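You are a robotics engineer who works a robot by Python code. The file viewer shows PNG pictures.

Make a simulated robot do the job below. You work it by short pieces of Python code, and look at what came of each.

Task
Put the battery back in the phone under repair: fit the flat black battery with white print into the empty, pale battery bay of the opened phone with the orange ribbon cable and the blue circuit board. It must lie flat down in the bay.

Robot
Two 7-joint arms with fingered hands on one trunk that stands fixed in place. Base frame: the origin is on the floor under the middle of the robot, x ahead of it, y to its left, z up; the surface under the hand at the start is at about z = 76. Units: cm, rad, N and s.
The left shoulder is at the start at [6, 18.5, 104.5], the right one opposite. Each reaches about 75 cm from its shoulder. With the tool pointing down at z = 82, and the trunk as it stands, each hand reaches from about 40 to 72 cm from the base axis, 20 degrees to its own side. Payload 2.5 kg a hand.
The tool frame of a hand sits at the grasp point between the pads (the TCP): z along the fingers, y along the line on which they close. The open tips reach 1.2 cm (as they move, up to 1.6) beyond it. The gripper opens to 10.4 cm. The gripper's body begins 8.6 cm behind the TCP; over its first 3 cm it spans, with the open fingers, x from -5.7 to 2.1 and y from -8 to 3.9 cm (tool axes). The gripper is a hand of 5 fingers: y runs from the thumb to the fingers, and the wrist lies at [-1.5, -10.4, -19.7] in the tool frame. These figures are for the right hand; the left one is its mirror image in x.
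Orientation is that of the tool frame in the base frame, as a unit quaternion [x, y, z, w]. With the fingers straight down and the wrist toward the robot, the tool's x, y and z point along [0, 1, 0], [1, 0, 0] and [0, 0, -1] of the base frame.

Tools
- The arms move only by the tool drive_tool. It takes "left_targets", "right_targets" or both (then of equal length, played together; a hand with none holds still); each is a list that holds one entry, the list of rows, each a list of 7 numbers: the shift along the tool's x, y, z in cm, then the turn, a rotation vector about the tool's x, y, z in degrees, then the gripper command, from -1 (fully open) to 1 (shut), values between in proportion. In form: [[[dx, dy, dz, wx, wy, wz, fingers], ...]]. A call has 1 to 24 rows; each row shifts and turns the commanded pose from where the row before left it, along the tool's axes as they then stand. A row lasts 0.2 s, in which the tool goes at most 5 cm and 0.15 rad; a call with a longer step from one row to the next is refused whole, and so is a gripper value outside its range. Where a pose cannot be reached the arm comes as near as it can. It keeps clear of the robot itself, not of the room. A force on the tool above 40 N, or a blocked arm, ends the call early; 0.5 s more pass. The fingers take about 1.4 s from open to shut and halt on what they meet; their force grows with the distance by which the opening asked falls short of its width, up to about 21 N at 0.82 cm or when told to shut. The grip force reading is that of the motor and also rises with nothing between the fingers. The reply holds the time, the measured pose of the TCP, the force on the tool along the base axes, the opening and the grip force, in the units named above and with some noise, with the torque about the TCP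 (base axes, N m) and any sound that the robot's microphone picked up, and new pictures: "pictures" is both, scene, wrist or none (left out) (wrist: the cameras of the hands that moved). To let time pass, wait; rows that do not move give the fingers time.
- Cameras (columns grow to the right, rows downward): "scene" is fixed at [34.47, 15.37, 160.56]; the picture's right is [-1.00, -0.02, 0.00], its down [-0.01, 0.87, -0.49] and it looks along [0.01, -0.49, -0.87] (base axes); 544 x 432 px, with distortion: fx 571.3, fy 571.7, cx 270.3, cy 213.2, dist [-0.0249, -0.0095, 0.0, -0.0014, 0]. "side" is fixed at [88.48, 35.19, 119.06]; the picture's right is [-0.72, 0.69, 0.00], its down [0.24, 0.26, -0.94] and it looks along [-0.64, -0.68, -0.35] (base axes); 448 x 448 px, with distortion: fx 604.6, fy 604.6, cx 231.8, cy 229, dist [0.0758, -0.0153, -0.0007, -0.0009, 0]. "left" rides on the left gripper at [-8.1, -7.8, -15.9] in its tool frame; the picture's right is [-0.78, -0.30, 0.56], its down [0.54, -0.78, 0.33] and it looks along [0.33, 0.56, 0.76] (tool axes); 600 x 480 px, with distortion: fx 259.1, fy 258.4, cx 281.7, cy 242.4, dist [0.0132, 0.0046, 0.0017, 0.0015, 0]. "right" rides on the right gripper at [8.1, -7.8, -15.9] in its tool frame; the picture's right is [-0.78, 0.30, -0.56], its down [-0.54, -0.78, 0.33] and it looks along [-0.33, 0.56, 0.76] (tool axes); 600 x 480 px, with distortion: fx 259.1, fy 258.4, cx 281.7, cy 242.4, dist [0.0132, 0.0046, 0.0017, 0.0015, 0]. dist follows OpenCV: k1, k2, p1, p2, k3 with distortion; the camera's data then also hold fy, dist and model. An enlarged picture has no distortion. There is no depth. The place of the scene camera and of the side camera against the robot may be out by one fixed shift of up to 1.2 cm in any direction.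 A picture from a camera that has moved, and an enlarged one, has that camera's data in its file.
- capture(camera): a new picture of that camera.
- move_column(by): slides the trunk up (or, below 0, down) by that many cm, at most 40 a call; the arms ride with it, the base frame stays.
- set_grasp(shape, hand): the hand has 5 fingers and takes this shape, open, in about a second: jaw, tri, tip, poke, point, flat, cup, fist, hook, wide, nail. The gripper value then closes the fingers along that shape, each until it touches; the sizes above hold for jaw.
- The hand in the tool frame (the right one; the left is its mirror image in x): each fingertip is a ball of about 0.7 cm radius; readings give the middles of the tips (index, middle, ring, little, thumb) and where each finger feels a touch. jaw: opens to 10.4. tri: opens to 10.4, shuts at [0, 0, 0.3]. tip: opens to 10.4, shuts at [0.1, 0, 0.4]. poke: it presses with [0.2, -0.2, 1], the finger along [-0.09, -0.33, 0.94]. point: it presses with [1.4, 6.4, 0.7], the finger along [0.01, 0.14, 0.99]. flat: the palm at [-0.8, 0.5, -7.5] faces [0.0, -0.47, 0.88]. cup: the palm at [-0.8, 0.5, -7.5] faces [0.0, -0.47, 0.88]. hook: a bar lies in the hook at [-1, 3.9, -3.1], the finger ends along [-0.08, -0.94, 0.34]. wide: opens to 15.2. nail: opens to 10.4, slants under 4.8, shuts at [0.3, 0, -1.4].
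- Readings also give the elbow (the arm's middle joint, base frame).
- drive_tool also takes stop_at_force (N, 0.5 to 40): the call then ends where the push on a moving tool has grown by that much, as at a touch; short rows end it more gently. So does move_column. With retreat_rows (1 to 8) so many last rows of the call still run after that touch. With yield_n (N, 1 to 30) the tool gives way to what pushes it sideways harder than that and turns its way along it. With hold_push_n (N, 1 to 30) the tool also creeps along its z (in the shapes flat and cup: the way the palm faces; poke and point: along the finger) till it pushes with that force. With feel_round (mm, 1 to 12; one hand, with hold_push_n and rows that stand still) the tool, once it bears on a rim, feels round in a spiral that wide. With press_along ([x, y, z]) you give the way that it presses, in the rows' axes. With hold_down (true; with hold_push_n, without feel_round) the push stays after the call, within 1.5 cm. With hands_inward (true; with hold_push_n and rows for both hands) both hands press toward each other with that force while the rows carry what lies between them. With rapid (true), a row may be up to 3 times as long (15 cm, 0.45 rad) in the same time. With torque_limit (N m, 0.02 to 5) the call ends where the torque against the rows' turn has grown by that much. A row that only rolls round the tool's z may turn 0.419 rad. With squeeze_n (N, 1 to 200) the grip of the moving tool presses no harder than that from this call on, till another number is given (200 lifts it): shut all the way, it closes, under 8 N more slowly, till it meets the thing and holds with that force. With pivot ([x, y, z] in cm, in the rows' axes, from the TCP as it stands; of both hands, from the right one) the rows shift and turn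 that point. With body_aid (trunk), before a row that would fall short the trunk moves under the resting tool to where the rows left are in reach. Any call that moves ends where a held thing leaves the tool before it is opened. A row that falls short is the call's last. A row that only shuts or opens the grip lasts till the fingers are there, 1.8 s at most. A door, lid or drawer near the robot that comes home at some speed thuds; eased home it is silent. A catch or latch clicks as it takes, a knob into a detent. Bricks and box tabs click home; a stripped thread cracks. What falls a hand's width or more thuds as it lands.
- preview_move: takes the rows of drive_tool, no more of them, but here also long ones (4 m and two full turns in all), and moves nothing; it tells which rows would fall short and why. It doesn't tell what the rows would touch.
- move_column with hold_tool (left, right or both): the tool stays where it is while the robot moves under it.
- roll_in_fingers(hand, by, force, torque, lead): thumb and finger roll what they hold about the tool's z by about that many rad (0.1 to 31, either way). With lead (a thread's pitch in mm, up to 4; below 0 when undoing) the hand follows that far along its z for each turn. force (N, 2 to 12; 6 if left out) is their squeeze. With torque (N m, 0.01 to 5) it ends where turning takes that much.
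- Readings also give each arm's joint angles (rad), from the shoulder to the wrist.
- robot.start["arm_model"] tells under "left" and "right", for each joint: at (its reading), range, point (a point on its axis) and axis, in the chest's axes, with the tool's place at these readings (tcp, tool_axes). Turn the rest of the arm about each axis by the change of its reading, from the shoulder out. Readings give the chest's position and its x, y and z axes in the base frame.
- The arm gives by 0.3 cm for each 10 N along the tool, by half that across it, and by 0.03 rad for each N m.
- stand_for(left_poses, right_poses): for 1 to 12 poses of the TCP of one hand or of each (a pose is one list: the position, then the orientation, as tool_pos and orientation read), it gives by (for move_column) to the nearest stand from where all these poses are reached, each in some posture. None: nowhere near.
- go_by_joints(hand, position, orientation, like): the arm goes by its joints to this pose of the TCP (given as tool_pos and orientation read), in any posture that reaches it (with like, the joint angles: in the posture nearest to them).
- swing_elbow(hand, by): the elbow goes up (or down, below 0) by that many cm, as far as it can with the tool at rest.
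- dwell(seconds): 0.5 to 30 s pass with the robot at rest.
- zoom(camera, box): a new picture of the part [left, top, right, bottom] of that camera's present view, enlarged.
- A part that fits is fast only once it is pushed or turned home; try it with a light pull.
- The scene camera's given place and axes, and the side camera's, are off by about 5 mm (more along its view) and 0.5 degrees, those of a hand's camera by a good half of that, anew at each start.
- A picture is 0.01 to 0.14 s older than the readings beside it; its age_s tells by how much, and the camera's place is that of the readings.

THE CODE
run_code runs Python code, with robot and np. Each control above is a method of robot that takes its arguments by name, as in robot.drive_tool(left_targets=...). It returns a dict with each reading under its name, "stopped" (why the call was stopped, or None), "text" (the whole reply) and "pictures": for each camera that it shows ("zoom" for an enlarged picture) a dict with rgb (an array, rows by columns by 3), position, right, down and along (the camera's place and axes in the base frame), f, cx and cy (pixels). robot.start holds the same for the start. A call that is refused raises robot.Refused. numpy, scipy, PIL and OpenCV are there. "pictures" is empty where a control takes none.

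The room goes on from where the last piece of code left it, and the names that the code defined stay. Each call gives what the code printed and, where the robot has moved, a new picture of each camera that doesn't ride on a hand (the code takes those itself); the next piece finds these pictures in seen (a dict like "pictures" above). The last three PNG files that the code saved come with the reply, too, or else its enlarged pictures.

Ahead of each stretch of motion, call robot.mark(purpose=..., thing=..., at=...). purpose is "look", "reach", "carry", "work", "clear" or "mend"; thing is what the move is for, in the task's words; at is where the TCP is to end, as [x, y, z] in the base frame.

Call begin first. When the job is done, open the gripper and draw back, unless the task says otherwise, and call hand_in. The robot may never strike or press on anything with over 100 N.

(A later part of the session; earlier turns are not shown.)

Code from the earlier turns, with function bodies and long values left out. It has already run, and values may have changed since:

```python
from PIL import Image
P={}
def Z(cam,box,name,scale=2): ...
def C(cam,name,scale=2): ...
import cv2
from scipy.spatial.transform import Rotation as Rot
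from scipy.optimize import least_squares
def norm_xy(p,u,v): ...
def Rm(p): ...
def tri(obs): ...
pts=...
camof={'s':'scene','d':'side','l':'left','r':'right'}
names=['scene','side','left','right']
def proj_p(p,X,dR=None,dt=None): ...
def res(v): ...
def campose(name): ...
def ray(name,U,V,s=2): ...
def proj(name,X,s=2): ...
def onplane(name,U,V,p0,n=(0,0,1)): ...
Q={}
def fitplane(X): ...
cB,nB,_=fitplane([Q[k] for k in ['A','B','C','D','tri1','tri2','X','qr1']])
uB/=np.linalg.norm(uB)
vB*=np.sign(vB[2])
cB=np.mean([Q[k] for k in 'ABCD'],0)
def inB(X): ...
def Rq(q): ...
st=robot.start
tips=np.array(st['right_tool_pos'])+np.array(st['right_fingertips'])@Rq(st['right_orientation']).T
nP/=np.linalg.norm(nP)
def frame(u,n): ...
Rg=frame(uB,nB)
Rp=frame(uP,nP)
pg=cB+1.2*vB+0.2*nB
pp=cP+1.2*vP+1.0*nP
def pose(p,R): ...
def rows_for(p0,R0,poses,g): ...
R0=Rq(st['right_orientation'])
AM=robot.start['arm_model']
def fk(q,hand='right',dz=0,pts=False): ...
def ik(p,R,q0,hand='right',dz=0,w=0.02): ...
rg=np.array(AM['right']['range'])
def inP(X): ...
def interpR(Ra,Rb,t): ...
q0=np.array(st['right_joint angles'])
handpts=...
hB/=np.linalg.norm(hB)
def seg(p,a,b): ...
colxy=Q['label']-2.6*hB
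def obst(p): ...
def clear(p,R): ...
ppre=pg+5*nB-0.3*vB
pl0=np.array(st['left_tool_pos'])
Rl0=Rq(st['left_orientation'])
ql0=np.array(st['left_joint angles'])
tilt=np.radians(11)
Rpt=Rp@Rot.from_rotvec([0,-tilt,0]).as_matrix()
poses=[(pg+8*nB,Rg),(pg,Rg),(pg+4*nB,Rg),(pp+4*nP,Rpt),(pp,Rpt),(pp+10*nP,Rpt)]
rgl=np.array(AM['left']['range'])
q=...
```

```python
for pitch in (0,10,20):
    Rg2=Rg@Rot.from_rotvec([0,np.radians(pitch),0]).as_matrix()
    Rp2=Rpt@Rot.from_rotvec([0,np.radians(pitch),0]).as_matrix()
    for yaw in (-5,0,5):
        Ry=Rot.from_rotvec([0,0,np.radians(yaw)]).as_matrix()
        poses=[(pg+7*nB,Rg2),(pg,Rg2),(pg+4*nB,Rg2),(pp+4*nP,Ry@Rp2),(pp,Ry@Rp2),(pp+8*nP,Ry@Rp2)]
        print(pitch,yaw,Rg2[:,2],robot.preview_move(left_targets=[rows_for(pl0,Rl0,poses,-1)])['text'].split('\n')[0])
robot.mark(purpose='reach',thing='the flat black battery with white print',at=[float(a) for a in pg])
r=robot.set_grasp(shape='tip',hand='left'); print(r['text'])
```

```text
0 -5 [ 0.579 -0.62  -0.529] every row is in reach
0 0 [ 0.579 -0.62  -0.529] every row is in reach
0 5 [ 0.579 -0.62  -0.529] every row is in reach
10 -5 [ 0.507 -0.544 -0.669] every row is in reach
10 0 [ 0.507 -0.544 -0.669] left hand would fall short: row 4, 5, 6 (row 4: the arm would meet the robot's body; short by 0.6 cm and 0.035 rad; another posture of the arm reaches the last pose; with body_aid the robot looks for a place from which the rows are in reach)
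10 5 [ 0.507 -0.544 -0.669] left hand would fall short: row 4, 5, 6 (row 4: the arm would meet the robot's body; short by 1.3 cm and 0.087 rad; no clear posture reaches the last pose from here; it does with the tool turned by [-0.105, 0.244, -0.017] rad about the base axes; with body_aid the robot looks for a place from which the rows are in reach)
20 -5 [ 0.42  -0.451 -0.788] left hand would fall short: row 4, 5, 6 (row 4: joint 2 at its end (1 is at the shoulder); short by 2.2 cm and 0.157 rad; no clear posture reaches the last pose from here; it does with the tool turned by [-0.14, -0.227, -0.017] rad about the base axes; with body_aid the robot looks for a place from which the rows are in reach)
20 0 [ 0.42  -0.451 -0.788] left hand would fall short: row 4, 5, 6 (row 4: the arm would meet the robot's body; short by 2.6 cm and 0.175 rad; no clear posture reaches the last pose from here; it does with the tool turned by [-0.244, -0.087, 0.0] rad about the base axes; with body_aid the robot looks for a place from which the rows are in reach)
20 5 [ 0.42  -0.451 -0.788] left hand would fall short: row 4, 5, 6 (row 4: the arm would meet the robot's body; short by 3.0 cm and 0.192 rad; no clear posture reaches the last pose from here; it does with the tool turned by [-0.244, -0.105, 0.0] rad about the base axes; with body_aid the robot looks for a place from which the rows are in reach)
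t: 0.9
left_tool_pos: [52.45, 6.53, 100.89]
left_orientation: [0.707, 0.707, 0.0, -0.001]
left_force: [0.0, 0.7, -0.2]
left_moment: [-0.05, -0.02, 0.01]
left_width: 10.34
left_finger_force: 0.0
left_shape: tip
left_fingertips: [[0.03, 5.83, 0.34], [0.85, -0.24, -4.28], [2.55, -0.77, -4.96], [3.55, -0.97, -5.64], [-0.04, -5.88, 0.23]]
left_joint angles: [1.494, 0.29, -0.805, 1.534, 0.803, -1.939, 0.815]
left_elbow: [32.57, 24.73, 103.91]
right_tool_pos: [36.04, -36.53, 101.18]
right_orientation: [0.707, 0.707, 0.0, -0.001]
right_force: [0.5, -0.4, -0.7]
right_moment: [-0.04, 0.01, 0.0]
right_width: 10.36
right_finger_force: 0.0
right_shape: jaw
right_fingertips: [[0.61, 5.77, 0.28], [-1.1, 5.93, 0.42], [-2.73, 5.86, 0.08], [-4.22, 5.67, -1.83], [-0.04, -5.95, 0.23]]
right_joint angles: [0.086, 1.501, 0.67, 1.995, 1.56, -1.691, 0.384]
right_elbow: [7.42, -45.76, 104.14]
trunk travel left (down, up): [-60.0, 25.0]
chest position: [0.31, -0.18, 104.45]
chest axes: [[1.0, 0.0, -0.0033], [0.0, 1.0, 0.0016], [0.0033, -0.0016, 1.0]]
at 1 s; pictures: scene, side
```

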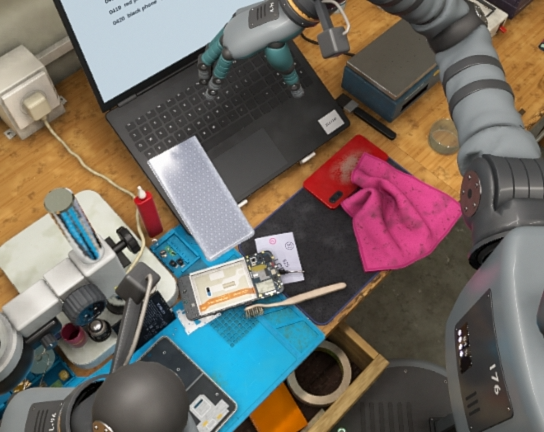

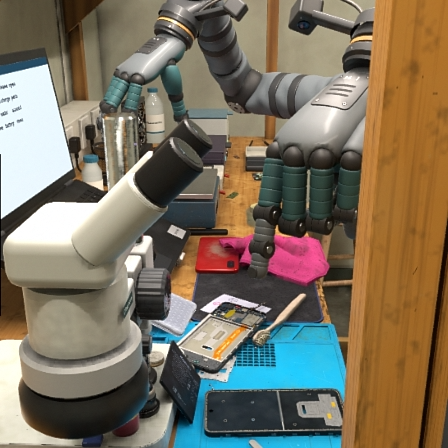

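```python
last=r
Z('side',[235,150,365,280],'d_lh2')
C('left','l1')
Z('scene',[0,332,125,432],'s_lh2')
```

```text
d_lh2 {'position': array([ 88.48,  35.19, 119.06]), 'right': array([-0.725,  0.689,  0.   ]), 'down': array([ 0.243,  0.255, -0.936]), 'along': array([-0.645, -0.678, -0.352]), 'f': 2085.5, 'cx': -10.7, 'cy': 272.0, 'age_s': 0.025, 'rgb': (448, 448, 3)}
l1 {'position': array([ 44.6 ,  -1.64, 116.92]), 'right': array([-0.297, -0.775, -0.557]), 'down': array([-0.778,  0.535, -0.33 ]), 'along': array([ 0.554,  0.336, -0.762]), 'f': 259.1, 'cx': 281.7, 'cy': 242.4, 'fy': 258.4, 'dist': array([0.013, 0.005, 0.002, 0.002, 0.   ]), 'model': 'radial', 'age_s': 0.026, 'rgb': (480, 600, 3)}
s_lh2 {'position': array([ 34.47,  15.37, 160.56]), 'right': array([-1.   , -0.016,  0.   ]), 'down': array([-0.014,  0.873, -0.487]), 'along': array([ 0.008, -0.487, -0.874]), 'f': 2442.3, 'cx': 1165.6, 'cy': -508.7, 'age_s': 0.033, 'rgb': (435, 544, 3)}
at 1 s; pictures: d_lh2.png, l1.png, s_lh2.png
```

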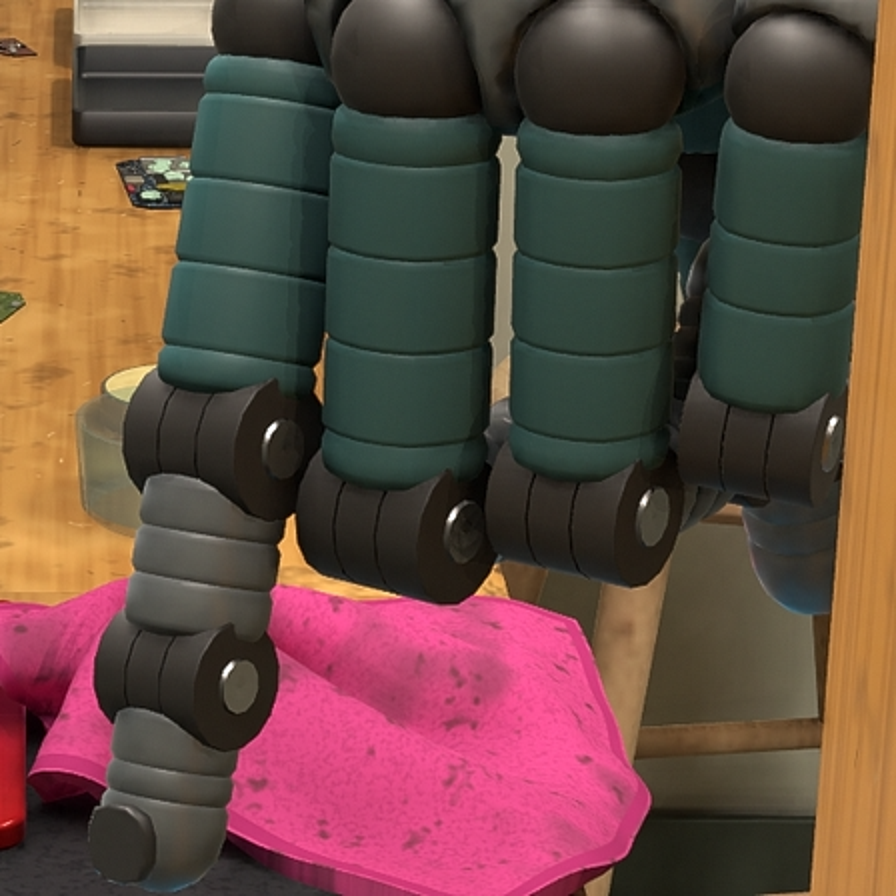

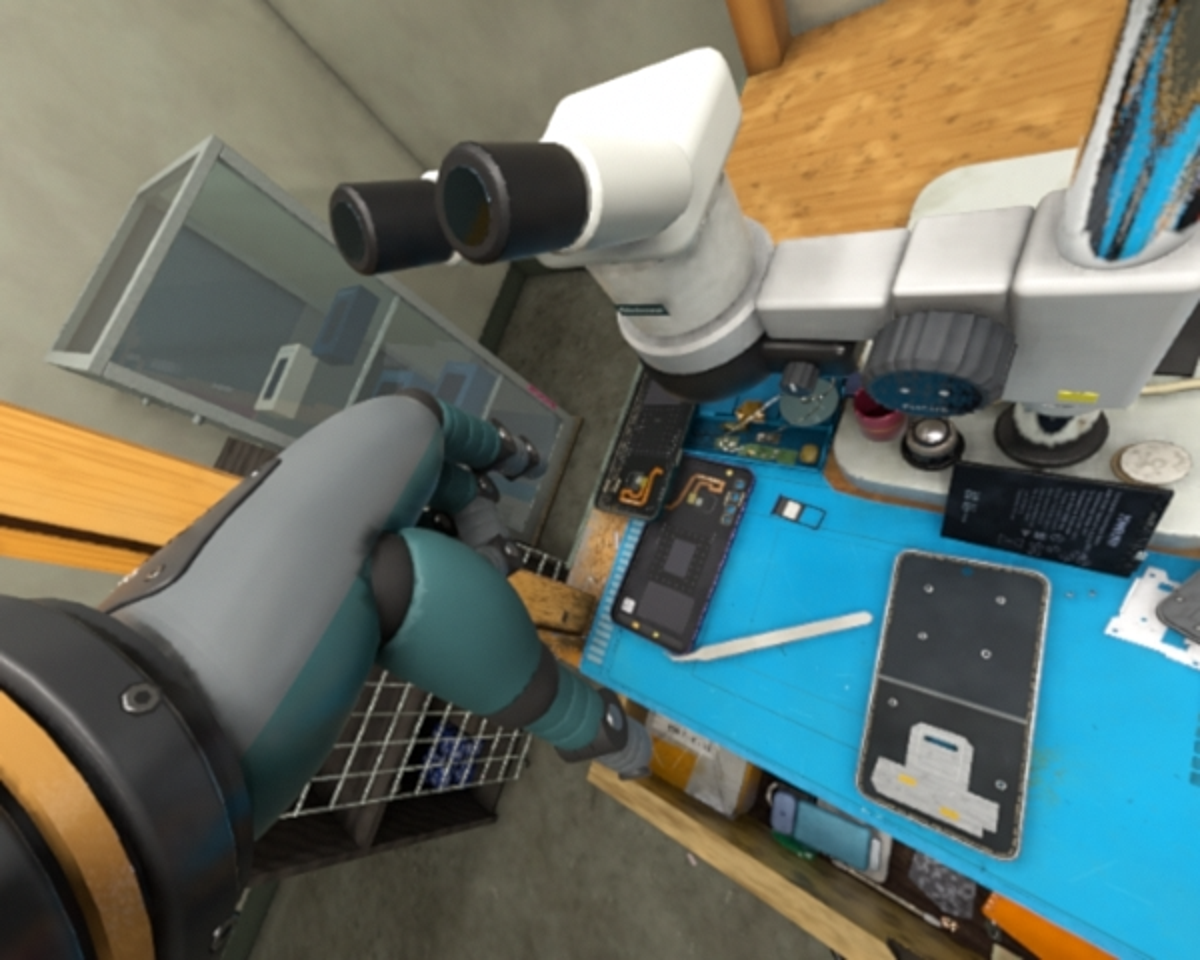

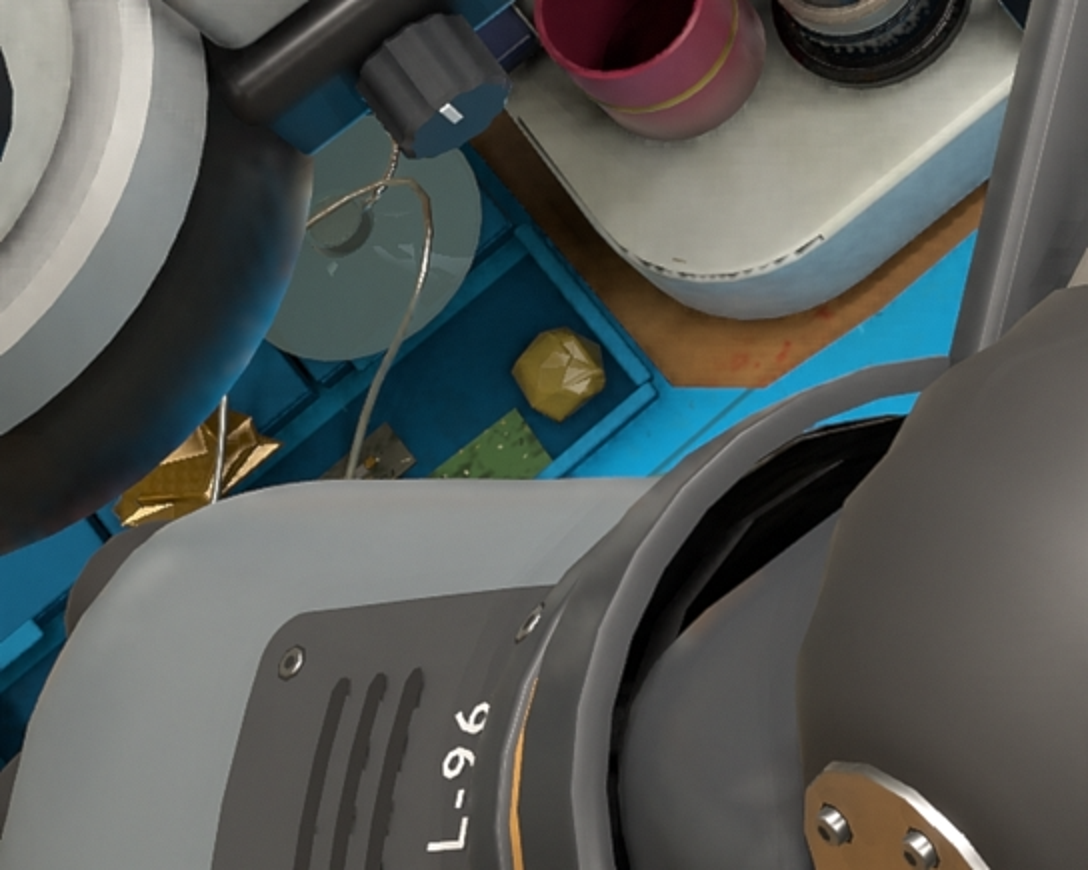

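```python
def cur(r,h='left'): return np.array(r[h+'_tool_pos']),Rq(r[h+'_orientation'])
pl,Rl=cur(last)
kn=[]
for (U,V),xs in [((833,445),(4.8,5.3)),((654,518),(3.4,3.8)),((464,531),(1.7,2.1))]:
    for x in xs:
        X=onplane('d_lh2',U,V,pl+x*Rl[:,0],Rl[:,0]); t=Rl.T@(X-pl); kn.append(t)
        print(t,[round((pg+Rg@Rot.from_rotvec([0,np.radians(a),0]).as_matrix()@t)[2],2) for a in (0,5)])
print('index tip proj',proj('d_lh2',pl+Rl@np.array(last['left_fingertips'][0])))
X,e=tri([('l1',470,197),('l1',470,197)]) if False else (None,None)
for dz in (0,):
  for tl in (5,8,11,15):
    Rp2=Rp@Rot.from_rotvec([0,-np.radians(tl),0]).as_matrix()
    for yaw in (-3,0,3):
        Ry=Rot.from_rotvec([0,0,np.radians(yaw)]).as_matrix()
        poses=[(pg+7*nB,Rg),(pg,Rg),(pg+4*nB,Rg),(pp+3*nP,Ry@Rp2),(pp,Ry@Rp2)]
        print(tl,yaw,robot.preview_move(left_targets=[rows_for(pl,Rl,poses,-1)])['text'].split('\n')[0][:130])
```

```text
[ 4.8    0.684 -3.801] [np.float64(77.82), np.float64(78.33)]
[ 5.3    1.416 -4.104] [np.float64(77.55), np.float64(78.11)]
[ 3.4    1.837 -2.912] [np.float64(78.53), np.float64(78.91)]
[ 3.8    2.371 -3.154] [np.float64(78.32), np.float64(78.74)]
[ 1.7    2.918 -2.592] [np.float64(79.81), np.float64(80.08)]
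[ 2.1    3.402 -2.825] [np.float64(79.59), np.float64(79.9)]
index tip proj [161.231 811.513]
5 -3 every row is in reach
5 0 every row is in reach
5 3 every row is in reach
8 -3 every row is in reach
8 0 every row is in reach
8 3 every row is in reach
11 -3 every row is in reach
11 0 every row is in reach
11 3 every row is in reach
15 -3 every row is in reach
15 0 every row is in reach
15 3 every row is in reach
at 1 s; pictures: scene, side
```

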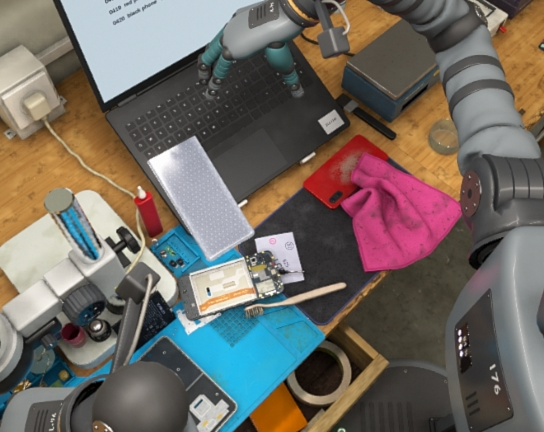

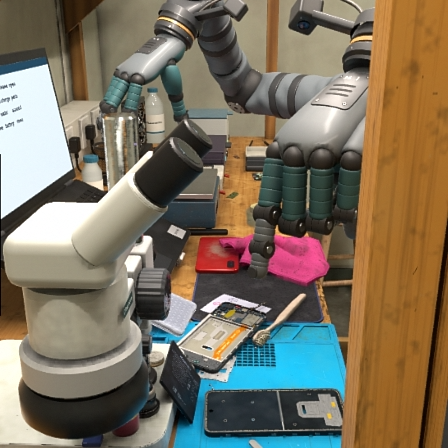

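```python
C('side','d1')
for k,o in {'eye1':[('l1',462,202),('d1',379,302)],'eye2':[('l1',349,229),('d1',396,264)],'eye1b':[('l1',462,202),('d1',396,264)],'eye2b':[('l1',349,229),('d1',379,302)]}.items():
    print(k,*tri(o))
handL=np.array([[0,5.8,0.3],[0,-5.9,.2],[-0.3,5.3,-2],[-0.7,4.6,-3.7],[-1.2,2.7,-7.5],[1.1,3,-7.9],[3,2.4,-7.9],[4.7,1.6,-7.6],[4.5,1,-3.9],[2.8,2.2,-3],[1.1,3.1,-2.7],[0,-5,-5],[4,-4,-13],[-1,-3,-13]])
def clearL(p,R):
    best={}
    for h,r in [(h,1.0) for h in handL]+[(np.array([-8.1,-7.8,-17]),3.0),(np.array([1.5,-10.4,-19.7]),5),(np.array([1.5,-6.5,-14.5]),4.5)]:
        for k,v in obst(p+R@h).items():
            if k in('lcam','lhand'): continue
            best[k]=min(best.get(k,99),round(float(v-r),1))
    return best
def bez(cps,t):
    c=[np.array(a,float) for a in cps]
    while len(c)>1: c=[a+(b-a)*t for a,b in zip(c[:-1],c[1:])]
    return c[0]
def ease(n,a=0.25):
    t=np.linspace(0,1,401); v=np.minimum(1,np.minimum(t,1-t)/a+0.08); s=np.r_[0,np.cumsum((v[1:]+v[:-1])/2)]; s/=s[-1]
    return np.interp(np.arange(1,n+1)/n,t,s)
Rg3=Rg@Rot.from_rotvec([0,np.radians(3),0]).as_matrix()
pg=cB+1.3*vB+0.2*nB
ppre=pg+4*nB
path=[(bez([pl,pg+11*nB+[0,0,1.5],ppre],t),interpR(Rl,Rg3,t)) for t in ease(15)]
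for p,R in path: print(np.round(p,1),np.round(p+R@handL[0],1),np.round(p+R@handL[4],1),clearL(p,R))
rows=rows_for(pl,Rl,path,-1); A=np.array(rows);print(np.linalg.norm(A[:,:3],axis=1),np.radians(np.linalg.norm(A[:,3:6],axis=1)))
print(robot.preview_move(left_targets=[rows])['text'])
```

```text
d1 {'position': array([ 88.48,  35.19, 119.06]), 'right': array([-0.725,  0.689,  0.   ]), 'down': array([ 0.243,  0.255, -0.936]), 'along': array([-0.645, -0.678, -0.352]), 'f': 604.6, 'cx': 231.8, 'cy': 229.0, 'fy': 604.6, 'dist': array([ 0.076, -0.015, -0.001, -0.001,  0.   ]), 'model': 'radial', 'age_s': 0.025, 'rgb': (448, 448, 3)}
eye1 [ 60.804   1.592 109.244] [0.313 0.313]
eye2 [ 62.155   4.699 110.931] [0.156 0.156]
eye1b [ 59.325   1.136 110.156] [0.044 0.044]
eye2b [ 63.752   5.453 110.192] [0.063 0.063]
[ 52.2   6.1 100.4] [ 58.    6.2 100.1] [ 54.9   5.1 107.9] {'column': 15.3, 'holder': 11.6, 'clamp': 23.1, 'focus': 13.0, 'bottle': 33.8, 'table': 22.1}
[51.7  5.2 99.3] [57.5  5.4 99.1] [ 54.3   4.5 106.9] {'column': 14.9, 'holder': 10.9, 'clamp': 21.9, 'focus': 11.9, 'bottle': 32.6, 'table': 21.0}
[51.   3.8 97.7] [56.8  4.3 97.6] [ 53.4   3.7 105.4] {'column': 14.4, 'holder': 10.2, 'clamp': 20.1, 'focus': 10.4, 'bottle': 30.8, 'table': 19.3}
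[50.2  2.1 95.7] [55.9  2.9 95.7] [ 52.4   2.7 103.4] {'column': 13.9, 'holder': 9.5, 'clamp': 18.1, 'focus': 8.6, 'bottle': 28.5, 'table': 17.1}
[49.5  0.5 93.7] [55.2  1.6 93.9] [ 51.4   1.8 101.5] {'column': 13.7, 'holder': 9.1, 'clamp': 16.3, 'focus': 7.3, 'bottle': 26.5, 'table': 15.1}
[49.  -1.  91.9] [54.6  0.4 92.1] [50.5  0.9 99.6] {'column': 13.1, 'holder': 8.6, 'clamp': 14.8, 'focus': 6.4, 'bottle': 24.7, 'table': 13.2}
[48.6 -2.5 90.2] [54.1 -0.7 90.5] [49.8  0.2 97.7] {'column': 12.1, 'holder': 8.1, 'clamp': 13.6, 'focus': 5.8, 'bottle': 23.0, 'table': 11.5}
[48.4 -3.8 88.6] [53.8 -1.7 88.9] [49.2 -0.5 95.9] {'column': 11.1, 'holder': 7.6, 'clamp': 12.7, 'focus': 5.3, 'bottle': 21.5, 'table': 9.9}
[48.3 -5.1 87.1] [53.5 -2.6 87.4] [48.7 -1.2 94.2] {'column': 10.3, 'holder': 7.1, 'clamp': 12.0, 'focus': 5.1, 'bottle': 20.0, 'table': 8.5}
[48.4 -6.2 85.8] [53.5 -3.4 86. ] [48.3 -1.8 92.5] {'column': 9.5, 'holder': 6.6, 'clamp': 11.4, 'focus': 5.1, 'bottle': 18.5, 'table': 7.2}
[48.6 -7.2 84.6] [53.5 -4.1 84.7] [48.1 -2.3 90.9] {'column': 8.8, 'holder': 6.2, 'clamp': 11.0, 'focus': 5.4, 'bottle': 17.1, 'table': 6.1}
[49.  -8.1 83.5] [53.7 -4.7 83.5] [48.  -2.8 89.4] {'column': 8.1, 'holder': 6.1, 'clamp': 10.7, 'focus': 5.7, 'bottle': 15.8, 'table': 4.7}
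[49.4 -8.8 82.7] [53.9 -5.1 82.6] [48.  -3.1 88.3] {'column': 7.6, 'holder': 6.1, 'clamp': 10.5, 'focus': 6.0, 'bottle': 14.7, 'table': 3.6}
[49.7 -9.1 82.3] [54.1 -5.4 82.1] [48.  -3.4 87.7] {'column': 7.4, 'holder': 6.1, 'clamp': 10.4, 'focus': 6.2, 'bottle': 14.1, 'table': 2.9}
[49.8 -9.3 82.1] [54.2 -5.5 81.9] [48.1 -3.5 87.4] {'column': 7.2, 'holder': 6.2, 'clamp': 10.3, 'focus': 6.3, 'bottle': 13.8, 'table': 2.6}
[0.681 1.499 2.241 2.755 2.64  2.451 2.267 2.09  1.922 1.765 1.623 1.461 1.056 0.655 0.286] [0.022 0.049 0.076 0.099 0.102 0.102 0.102 0.102 0.102 0.102 0.102 0.099 0.076 0.049 0.022]
every row is in reach
left fingertips at the last pose, as now bent (base frame): [[54.1, -5.5, 82.0], [46.7, -6.5, 83.9], [45.4, -5.8, 83.0], [44.4, -5.1, 82.5], [45.5, -13.4, 82.1]]
at 1 s; pictures: scene, side, d1.png
```

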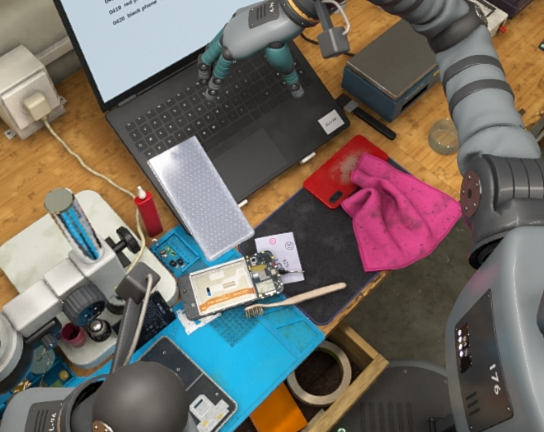

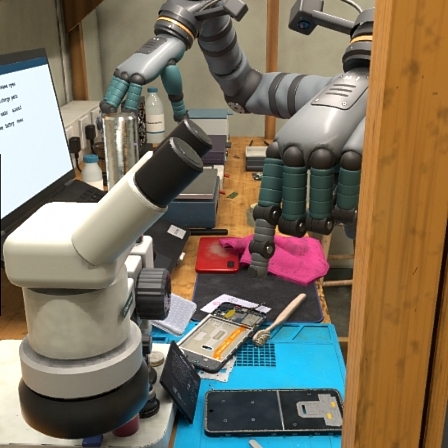

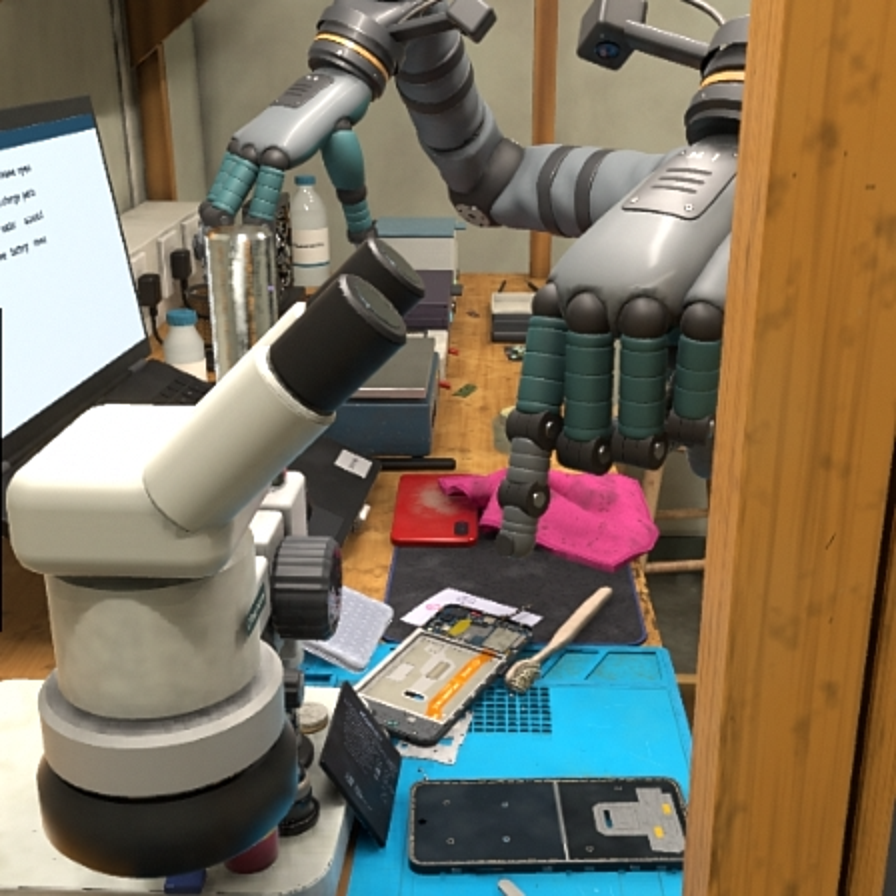

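```python
robot.mark(purpose='reach',thing='the flat black battery with white print',at=[float(a) for a in pg])
last=robot.drive_tool(left_targets=[rows]); print(last['text'])
cmd=(ppre.copy(),Rg3.copy())
pl,Rl=cur(last); print(pl-ppre,np.degrees(Rot.from_matrix(Rl@Rg3.T).as_rotvec()))
C('left','l2')
```

```text
t: 5.0
left_tool_pos: [49.69, -9.42, 82.31]
left_orientation: [0.355, 0.812, -0.184, 0.424]
left_force: [0.2, 0.3, -0.2]
left_moment: [0.01, 0.01, -0.01]
left_width: 10.39
left_finger_force: 0.0
left_shape: tip
left_fingertips: [[-0.01, 5.84, 0.2], [0.88, -0.28, -4.66], [2.46, -0.69, -5.57], [3.56, -0.79, -6.12], [-0.03, -5.99, 0.23]]
left_joint angles: [0.812, 0.154, -1.279, 1.841, -0.209, -1.541, 2.405]
left_elbow: [26.09, 20.77, 86.23]
right_tool_pos: [36.03, -36.54, 101.16]
right_orientation: [0.707, 0.707, 0.0, -0.001]
right_force: [0.9, 0.0, 0.1]
right_moment: [0.01, 0.04, 0.0]
right_width: 10.36
right_finger_force: 0.1
right_shape: jaw
right_fingertips: [[0.61, 5.77, 0.28], [-1.1, 5.93, 0.42], [-2.73, 5.86, 0.08], [-4.22, 5.67, -1.83], [-0.04, -5.95, 0.23]]
right_joint angles: [0.086, 1.503, 0.665, 1.997, 1.56, -1.688, 0.386]
right_elbow: [7.72, -45.45, 104.03]
left joints allow a turn about the tool's z of: [3.84, -1.222]
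trunk travel left (down, up): [-60.0, 25.0]
chest position: [0.35, -0.2, 104.62]
chest axes: [[1.0, 0.0, -0.0028], [0.0, 1.0, 0.0021], [0.0028, -0.0021, 1.0]]
[-0.142 -0.135  0.231] [ 0.053 -0.145 -0.179]
l2 {'position': array([38.02, -8.65, 97.94]), 'right': array([ 0.395, -0.862,  0.318]), 'down': array([-0.59 , -0.503, -0.631]), 'along': array([ 0.704,  0.062, -0.708]), 'f': 259.1, 'cx': 281.7, 'cy': 242.4, 'fy': 258.4, 'dist': array([0.013, 0.005, 0.002, 0.002, 0.   ]), 'model': 'radial', 'age_s': 0.043, 'rgb': (480, 600, 3)}
at 5 s; pictures: scene, side, l2.png
```

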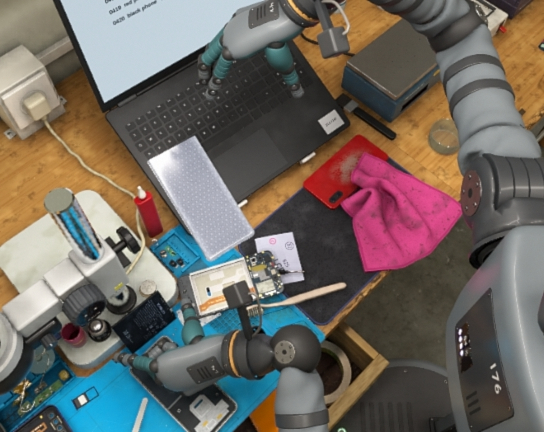

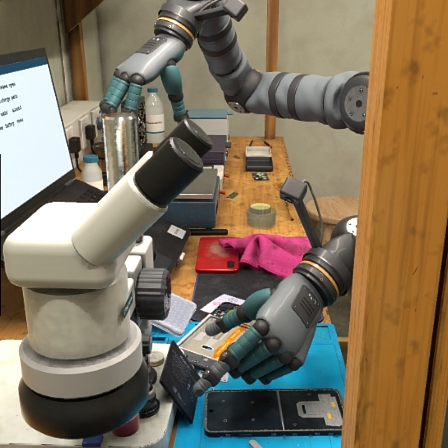

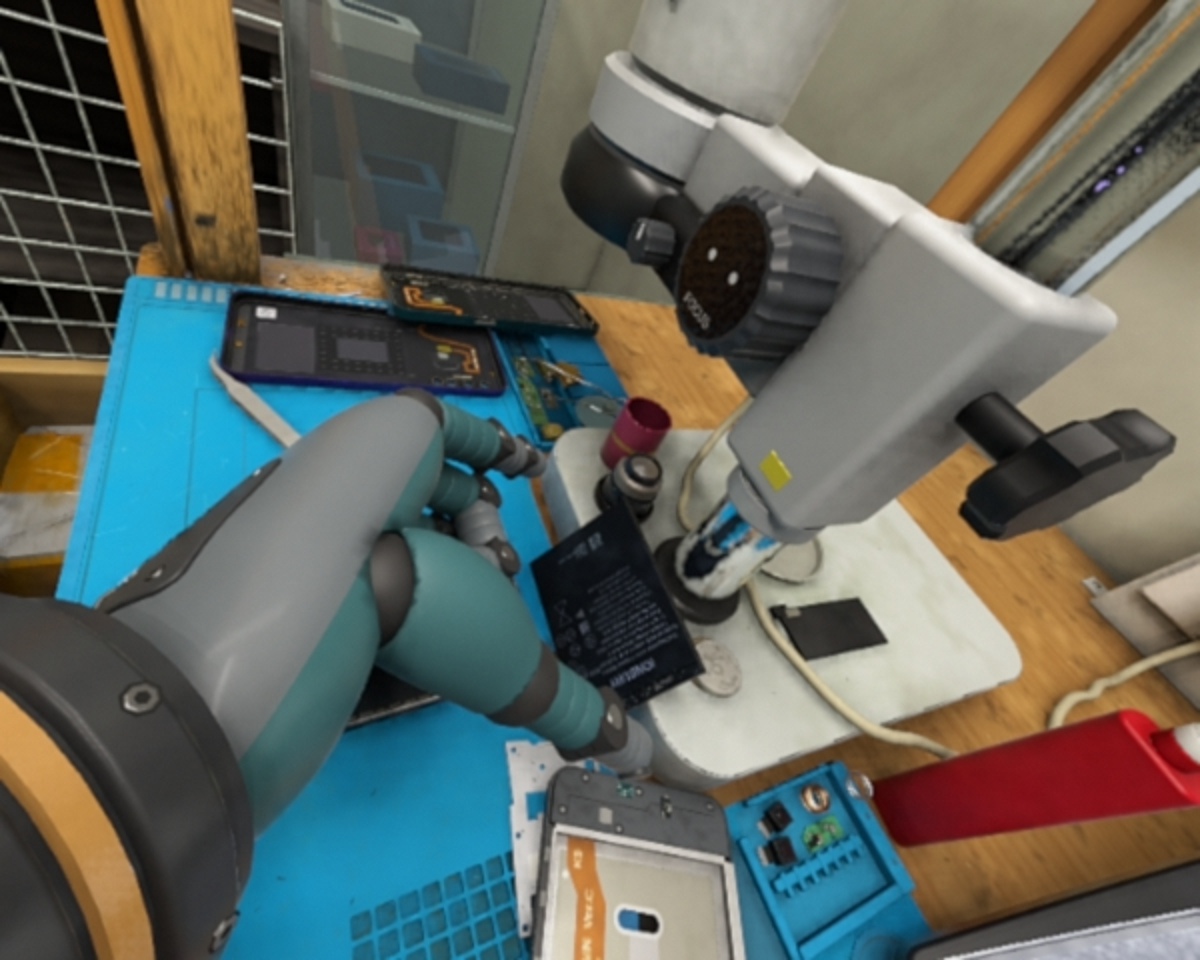

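```python
def tipsW(r,h='left'):
    p,R=cur(r,h); return p+np.array(r[h+'_fingertips'])@R.T
def overlay(n,points=(),balls=(),polys=()):
    im=cv2.imread(n+'.png'); R,o,_,_=campose(n)
    I=lambda uv: tuple(int(round(a)) for a in uv)
    for t in balls:
        rad=0.7/((t-o)@R[:,2])*P[n]['f']*2
        cv2.circle(im,I(proj(n,t)),int(rad),(0,0,255),1)
    for t in points: cv2.drawMarker(im,I(proj(n,t)),(0,255,0),cv2.MARKER_CROSS,9,1)
    for poly,col in polys:
        cv2.polylines(im,[np.array([I(proj(n,t)) for t in poly])],True,col,1)
    cv2.imwrite(n+'.png',im)
Z('left',[220,205,420,445],'l2z')
Z('scene',[100,270,225,370],'s2z')
Z('side',[150,305,270,425],'d2z')
T=tipsW(last)
for n in ['l2z','s2z','d2z']:
    overlay(n,[Q[k] for k in ['A','B','C','D','tri1','tri2','X','qr1','dot','b1','b4','base_mark']],[T[0],T[4]])
print([inB(t) for t in T[[0,4]]])
```

```text
l2z {'position': array([38.02, -8.65, 97.94]), 'right': array([ 0.395, -0.862,  0.318]), 'down': array([-0.59 , -0.503, -0.631]), 'along': array([ 0.704,  0.062, -0.708]), 'f': 521.4, 'cx': 223.8, 'cy': 75.5, 'age_s': 0.043, 'rgb': (479, 600, 3)}
s2z {'position': array([ 34.47,  15.37, 160.56]), 'right': array([-1.   , -0.016,  0.   ]), 'down': array([-0.014,  0.873, -0.487]), 'along': array([ 0.008, -0.487, -0.874]), 'f': 2474.5, 'cx': 740.0, 'cy': -246.1, 'age_s': 0.05, 'rgb': (435, 544, 3)}
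d2z {'position': array([ 88.48,  35.19, 119.06]), 'right': array([-0.725,  0.689,  0.   ]), 'down': array([ 0.243,  0.255, -0.936]), 'along': array([-0.645, -0.678, -0.352]), 'f': 2262.0, 'cx': 305.1, 'cy': -282.0, 'age_s': 0.042, 'rgb': (448, 448, 3)}
[array([5.644, 1.519, 4.113]), array([-6.186,  1.493,  4.098])]
at 5 s; pictures: l2z.png, s2z.png, d2z.png
```

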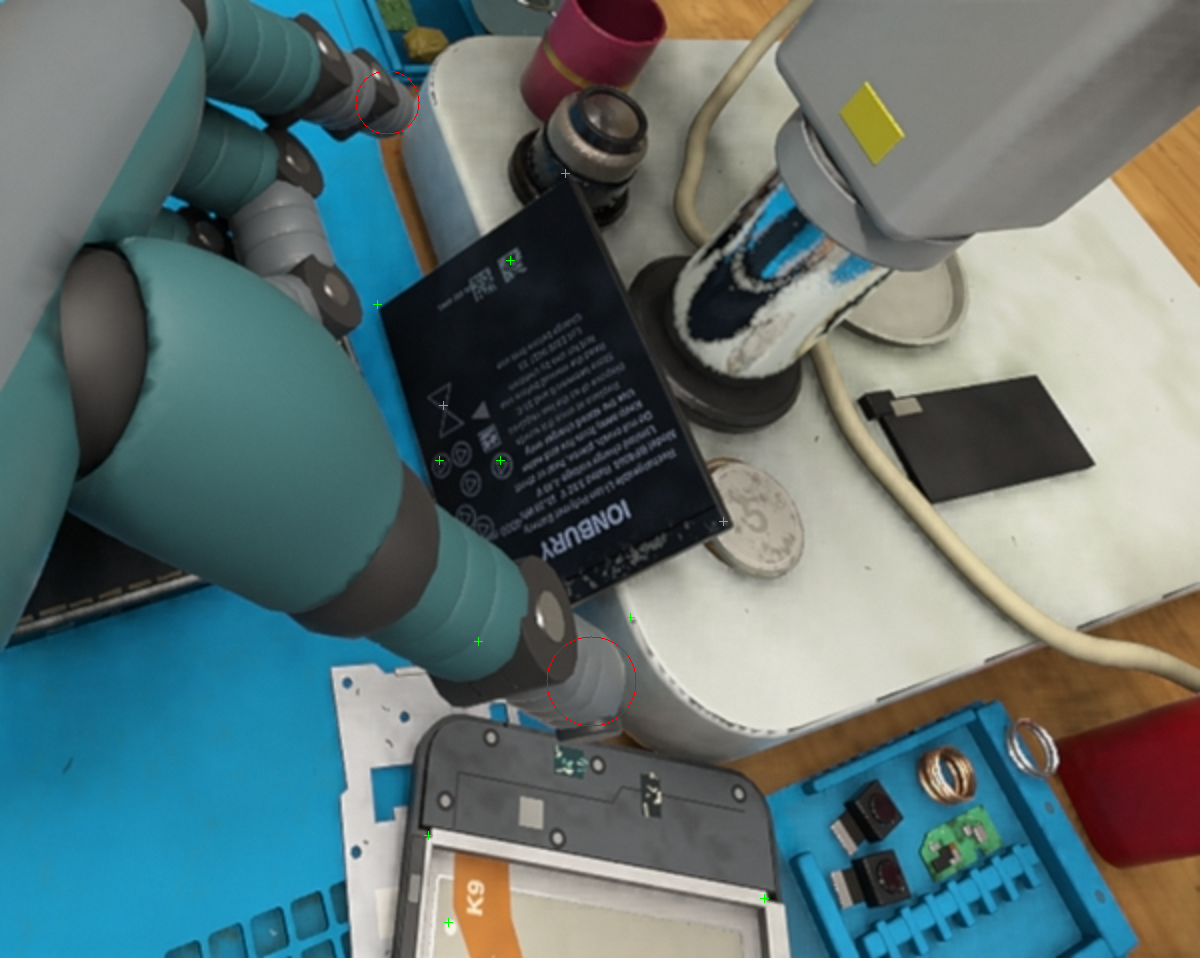

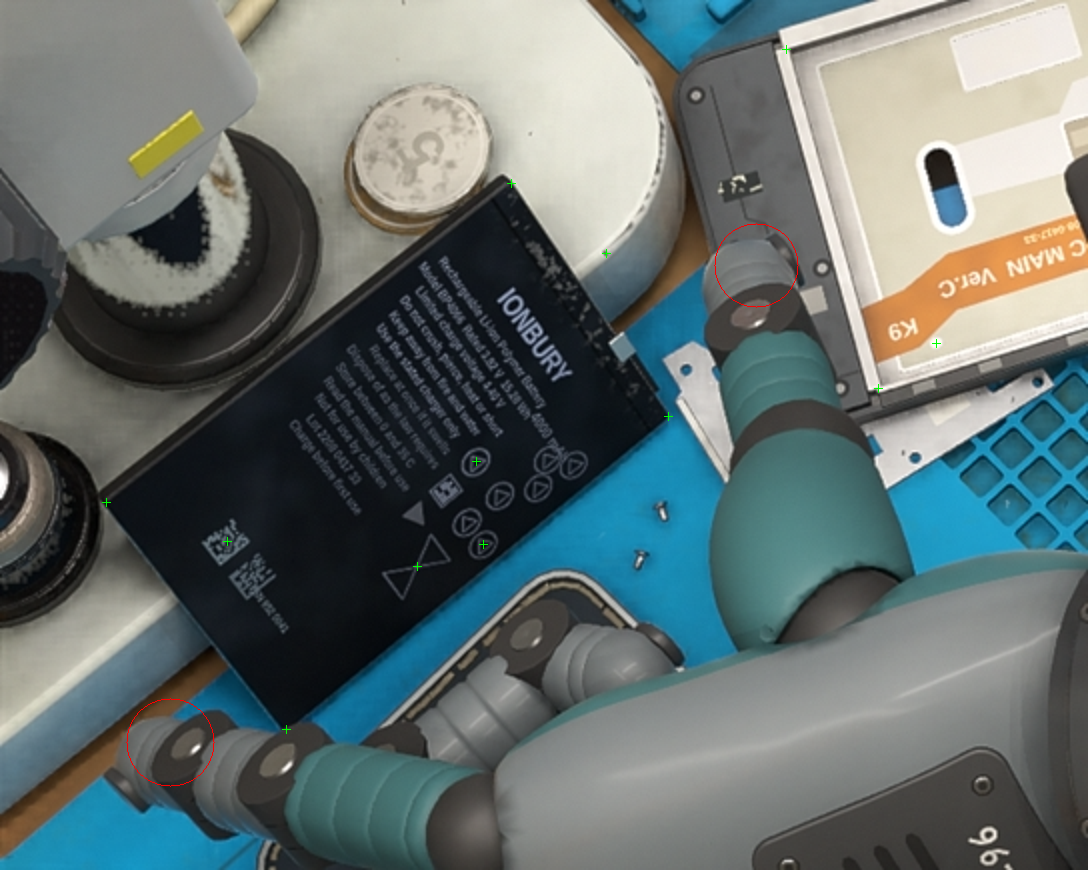

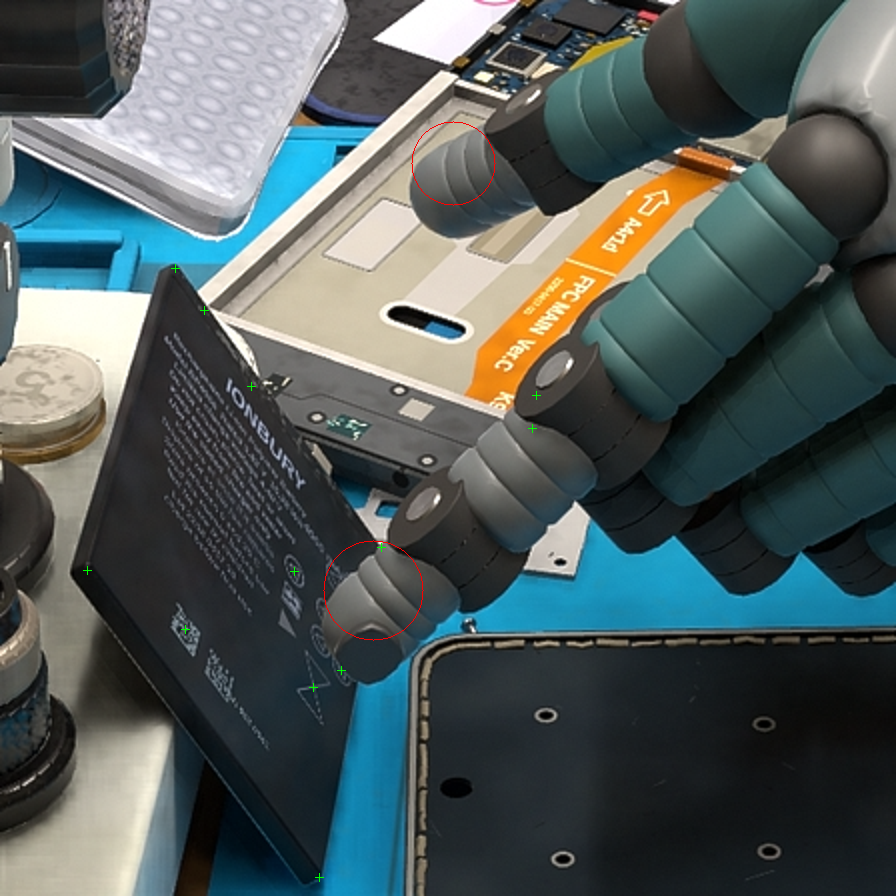

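```python
def tipcrops(r,tag,cams=('scene','side','left'),shift=np.zeros(3),half=1.6,idx=(4,0)):
    T=tipsW(r)+shift; tiles=[]
    for i in idx:
        row=[]
        for c in cams:
            pre={'scene':'s','side':'d','left':'l','right':'r'}[c]
            n0=pre+'_tmp'; P[n0]=robot.capture(camera=c)['pictures'][c]
            uv=proj(n0,T[i],1); R,o,_,_=campose(n0); hp=max(half/((T[i]-o)@R[:,2])*P[n0]['f'],30)
            n=f'{pre}{tag}_{i}'
            P[n]=robot.zoom(camera=c,box=[float(uv[0]-hp),float(uv[1]-hp),float(uv[0]+hp),float(uv[1]+hp)])['pictures']['zoom']
            # make a 400 px tile as a new virtual camera
            p=P[n]; R,o,_,_=campose(n); c0=proj(n,T[i],1); ppc=p['f']/((T[i]-o)@R[:,2]); k=125/ppc
            M=np.array([[k,0,200-k*c0[0]],[0,k,200-k*c0[1]]])
            im=cv2.warpAffine(p['rgb'],M,(400,400),flags=cv2.INTER_CUBIC)
            im=(255*(im/255.)**0.75).astype(np.uint8)
            P[n]=dict(p,rgb=im,f=p['f']*k,cx=k*p['cx']+M[0,2],cy=k*p['cy']+M[1,2])
            im=im.copy(); cv2.circle(im,(200,200),int(0.7*125),(255,0,0),1); cv2.drawMarker(im,(200,200),(255,0,0),cv2.MARKER_CROSS,8,1)
            row.append(im)
        tiles.append(np.hstack(row))
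    Image.fromarray(np.vstack(tiles)).save(f'tips{tag}.png')
tipcrops(last,'T2',shift=np.array([0.1,0.1,-0.45]))
```

```text
at 5 s; pictures: tipsT2.png
```

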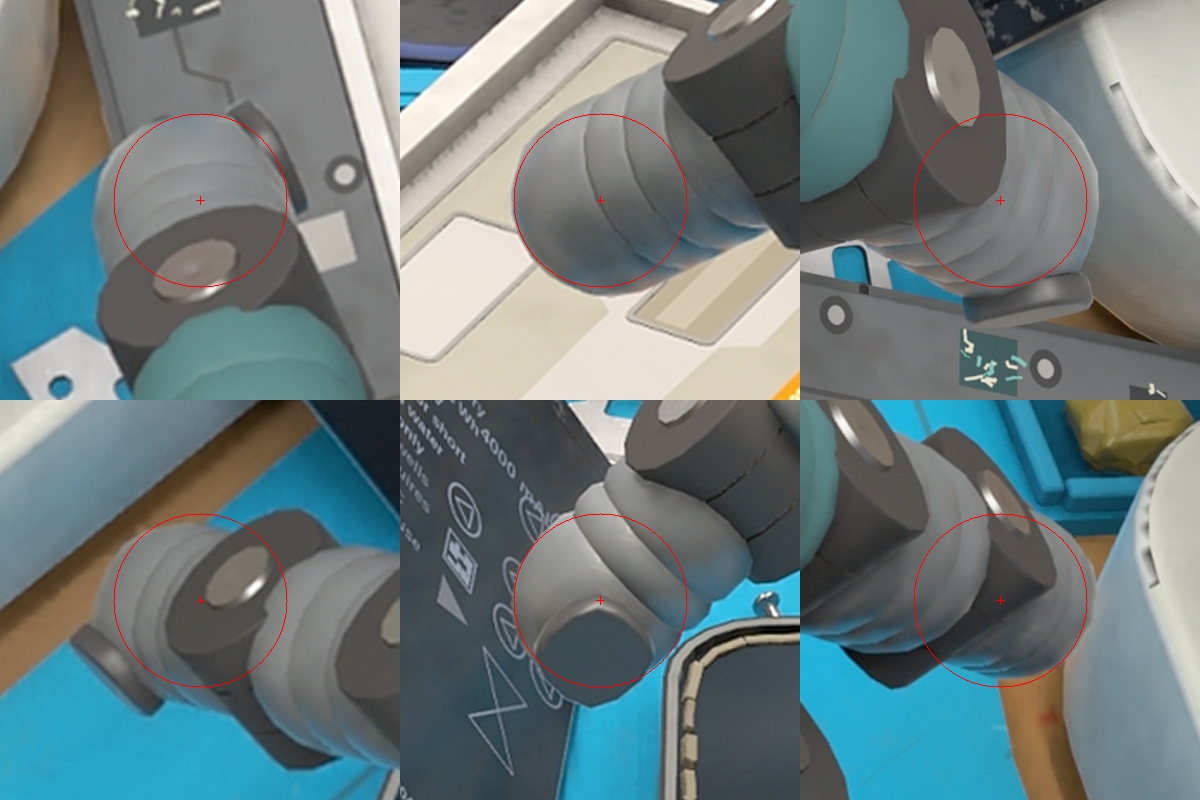

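```python
OBS={k:list(v) for k,v in pts.items()}
for k in ['b1','b2','b3','b4','o2','f1','f2','f3','f4','A','B','C','D','conn','tri1','tri2','X','qr1']: OBS[k]=list(q_) if False else None
q_obs={
'b1':[('s_b14',329,111),('r_bay',977,287),('l2z',766,901)],
'b2':[('s_b23',522,170),('r_bay',796,798)],
'b3':[('s_b23',697,718),('r_bay',199,692)],
'b4':[('s_b14',484,679),('r_bay',465,149),('l2z',432,841)],
'f1':[('s_b14',383,140),('r_bay',943,313)],
'f2':[('s_b23',499,219),('r_bay',774,772)],
'f3':[('s_b23',656,720),('r_bay',241,677)],
'f4':[('s_b14',523,650),('r_bay',475,190)],
'A':[('s_bat',636,176),('d_bat',287,60),('l_bat',1091,378),('r_mic',317,558)],
'B':[('s_bat',833,468),('d_bat',558,432),('l_bat',923,707),('r_mic',124,688)],
'C':[('d_bat',477,873),('l_bat',207,545),('r_mic',59,361),('l2z',379,309)],
'D':[('s_bat',128,577),('d_bat',165,460),('l_bat',262,254),('r_mic',238,218)],
'conn':[('s_bat',777,380),('l_bat',970,617),('r_mic',177,650)],
'tri1':[('s_bat',594,523),('l_bat',656,549),('r_mic',154,518),('d_bat',441,464),('l2z',502,465)],
'tri2':[('s_bat',603,627),('l_bat',566,608),('r_mic',104,523),('d_bat',505,596),('l2z',441,465)],
'X':[('s_bat',521,654),('l_bat',480,563),('r_mic',111,467),('d_bat',463,618),('l2z',445,409)],
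'qr1':[('l_bat',331,381),('r_mic',179,311),('d_bat',296,541),('l2z',512,265),('s2z',227,542)],
'label':[('l_mic',851,473),('r_kn',561,679),('l2z',873,123),('s2z',166,143)],
'kd1':[('l_mic',356,451),('l2',712,254)],'kd2':[('l_mic',470,460),('l2',733,278)],
}
OBS.update(q_obs)
OBS['dot']=[('s_b14',580,602),('r_bay',484,236),('d_ph',423,551),('l2z',451,928)]
OBS['p1']+=[('l2z',739,793)];OBS['p2']+=[('l2z',598,765)];OBS['p3']+=[('l2z',558,838)];OBS['p4']+=[('l2z',491,737)];OBS['p5']+=[('l2z',446,801)]
OBS['h2']+=[('l2z',404,716)];OBS['h3']+=[('l2z',347,682)];OBS['h4']+=[('l2z',356,852)]
T2=tipsW(last)
t2=lambda n,u,v:(n,2*u+.5,2*v+.5)
KNOWN=[(T2[4],[t2('sT2_4',190,212),t2('dT2_4',204,204),t2('lT2_4',206,196)]),
       (T2[0],[t2('sT2_0',183,212),t2('dT2_0',203,205),t2('lT2_0',207,190)])]
for X,o in KNOWN: Y,e=tri(o); print(Y-X,e,inB(Y))
T1=pl_start_tips=None
KNOWN+=[(tipsW(r)[0],[('d_lh2',163,829)]),(tips[4],[('s_hand',869,723),('r_hand',338,835)]),(tips[0],[('s_hand',197,743),('r_hand',524,212)])]
def posekey(n): return (n[0],)+tuple(np.round(P[n]['position'],0)) if n[0] in 'lr' else None
def BA(OBS,KNOWN,verbose=True):
    keys=list(OBS); X0=np.array([tri(OBS[k])[0] for k in keys])
    pk=sorted({posekey(o[0]) for v in OBS.values() for o in v if o[0][0] in 'lr'}|{posekey(o[0]) for _,v in KNOWN for o in v if o[0][0] in 'lr'})
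    n0=27+6*len(pk)
    def camc(n,v):
        cp=v[:24].reshape(4,6); i=names.index(camof[n[0]])
        if i<2: return cp[i,:3],cp[i,3:]+v[24:27]
        R=Rm(P[n]); e=v[27:n0].reshape(-1,6)[pk.index(posekey(n))]
        return R@cp[i,:3]+e[:3],R@cp[i,3:]+e[3:]
    def res(v):
        X=v[n0:].reshape(-1,3); r=[]; cp=v[:24].reshape(4,6)
        for k,x in zip(keys,X):
            for n,U,V in OBS[k]:
                r+=list(((proj_p(P[n],x,*camc(n,v))+.5)*2-.5-[U,V])/1.5)
        for x,o in KNOWN:
            for n,U,V in o:
                d=np.linalg.norm(x-P[n]['position'])
                r+=list(((proj_p(P[n],x,*camc(n,v))+.5)*2-.5-[U,V])/(2*P[n]['f']/d*0.07))
        for i in range(4):
            r+=list(cp[i,:3]/np.radians(0.35 if i<2 else 0.25))+list(cp[i,3:]/(0.45 if i<2 else 0.25))
        r+=list(v[24:27]/0.55)
        for e in v[27:n0].reshape(-1,6): r+=list(e[:3]/0.001)+list(e[3:]/0.03)
        return np.array(r)
    s=least_squares(res,np.r_[np.zeros(n0),X0.ravel()],loss='soft_l1',x_scale='jac')
    cp=s.x[:24].reshape(4,6); sh=s.x[24:27]
    print(np.degrees(cp[:,:3]),cp[:,3:],sh,s.cost,pk,s.x[27:n0].reshape(-1,6),sep='\n')
    nk=sum(len(o) for _,o in KNOWN)*2; no=sum(len(o) for o in OBS.values())*2
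    print('known res (sigma)',np.round(s.fun[no:no+nk],1),'rms px',np.sqrt(np.mean(s.fun[:no]**2))*1.5)
    return cp,sh,dict(zip(keys,s.x[n0:].reshape(-1,3)))
cp2,sh2,Q2=BA(OBS,KNOWN)
for k in ['A','B','C','D','b1','b2','b3','b4']: print(k,Q2[k],Q2[k]-Q[k])
```

```text
[ 0.144  0.151 -0.437] [0.063 0.033 0.082] [-5.977  1.116  3.877]
[ 0.191  0.169 -0.419] [0.047 0.05  0.074] [5.899 1.167 3.885]
Traceback (most recent call last):
  File "code26", line 66, in <module>
    cp2,sh2,Q2=BA(OBS,KNOWN)
               ~~^^^^^^^^^^^
  File "code26", line 38, in BA
    keys=list(OBS); X0=np.array([tri(OBS[k])[0] for k in keys])
                                 ~~~^^^^^^^^
  File "code4", line 16, in tri
    A=np.zeros((3,3));b=np.zeros(3);rs=[ray(*o) for o in obs]
                                                         ^^^
TypeError: 'NoneType' object is not iterable
at 5 s; pictures: none, as the robot has not moved
```

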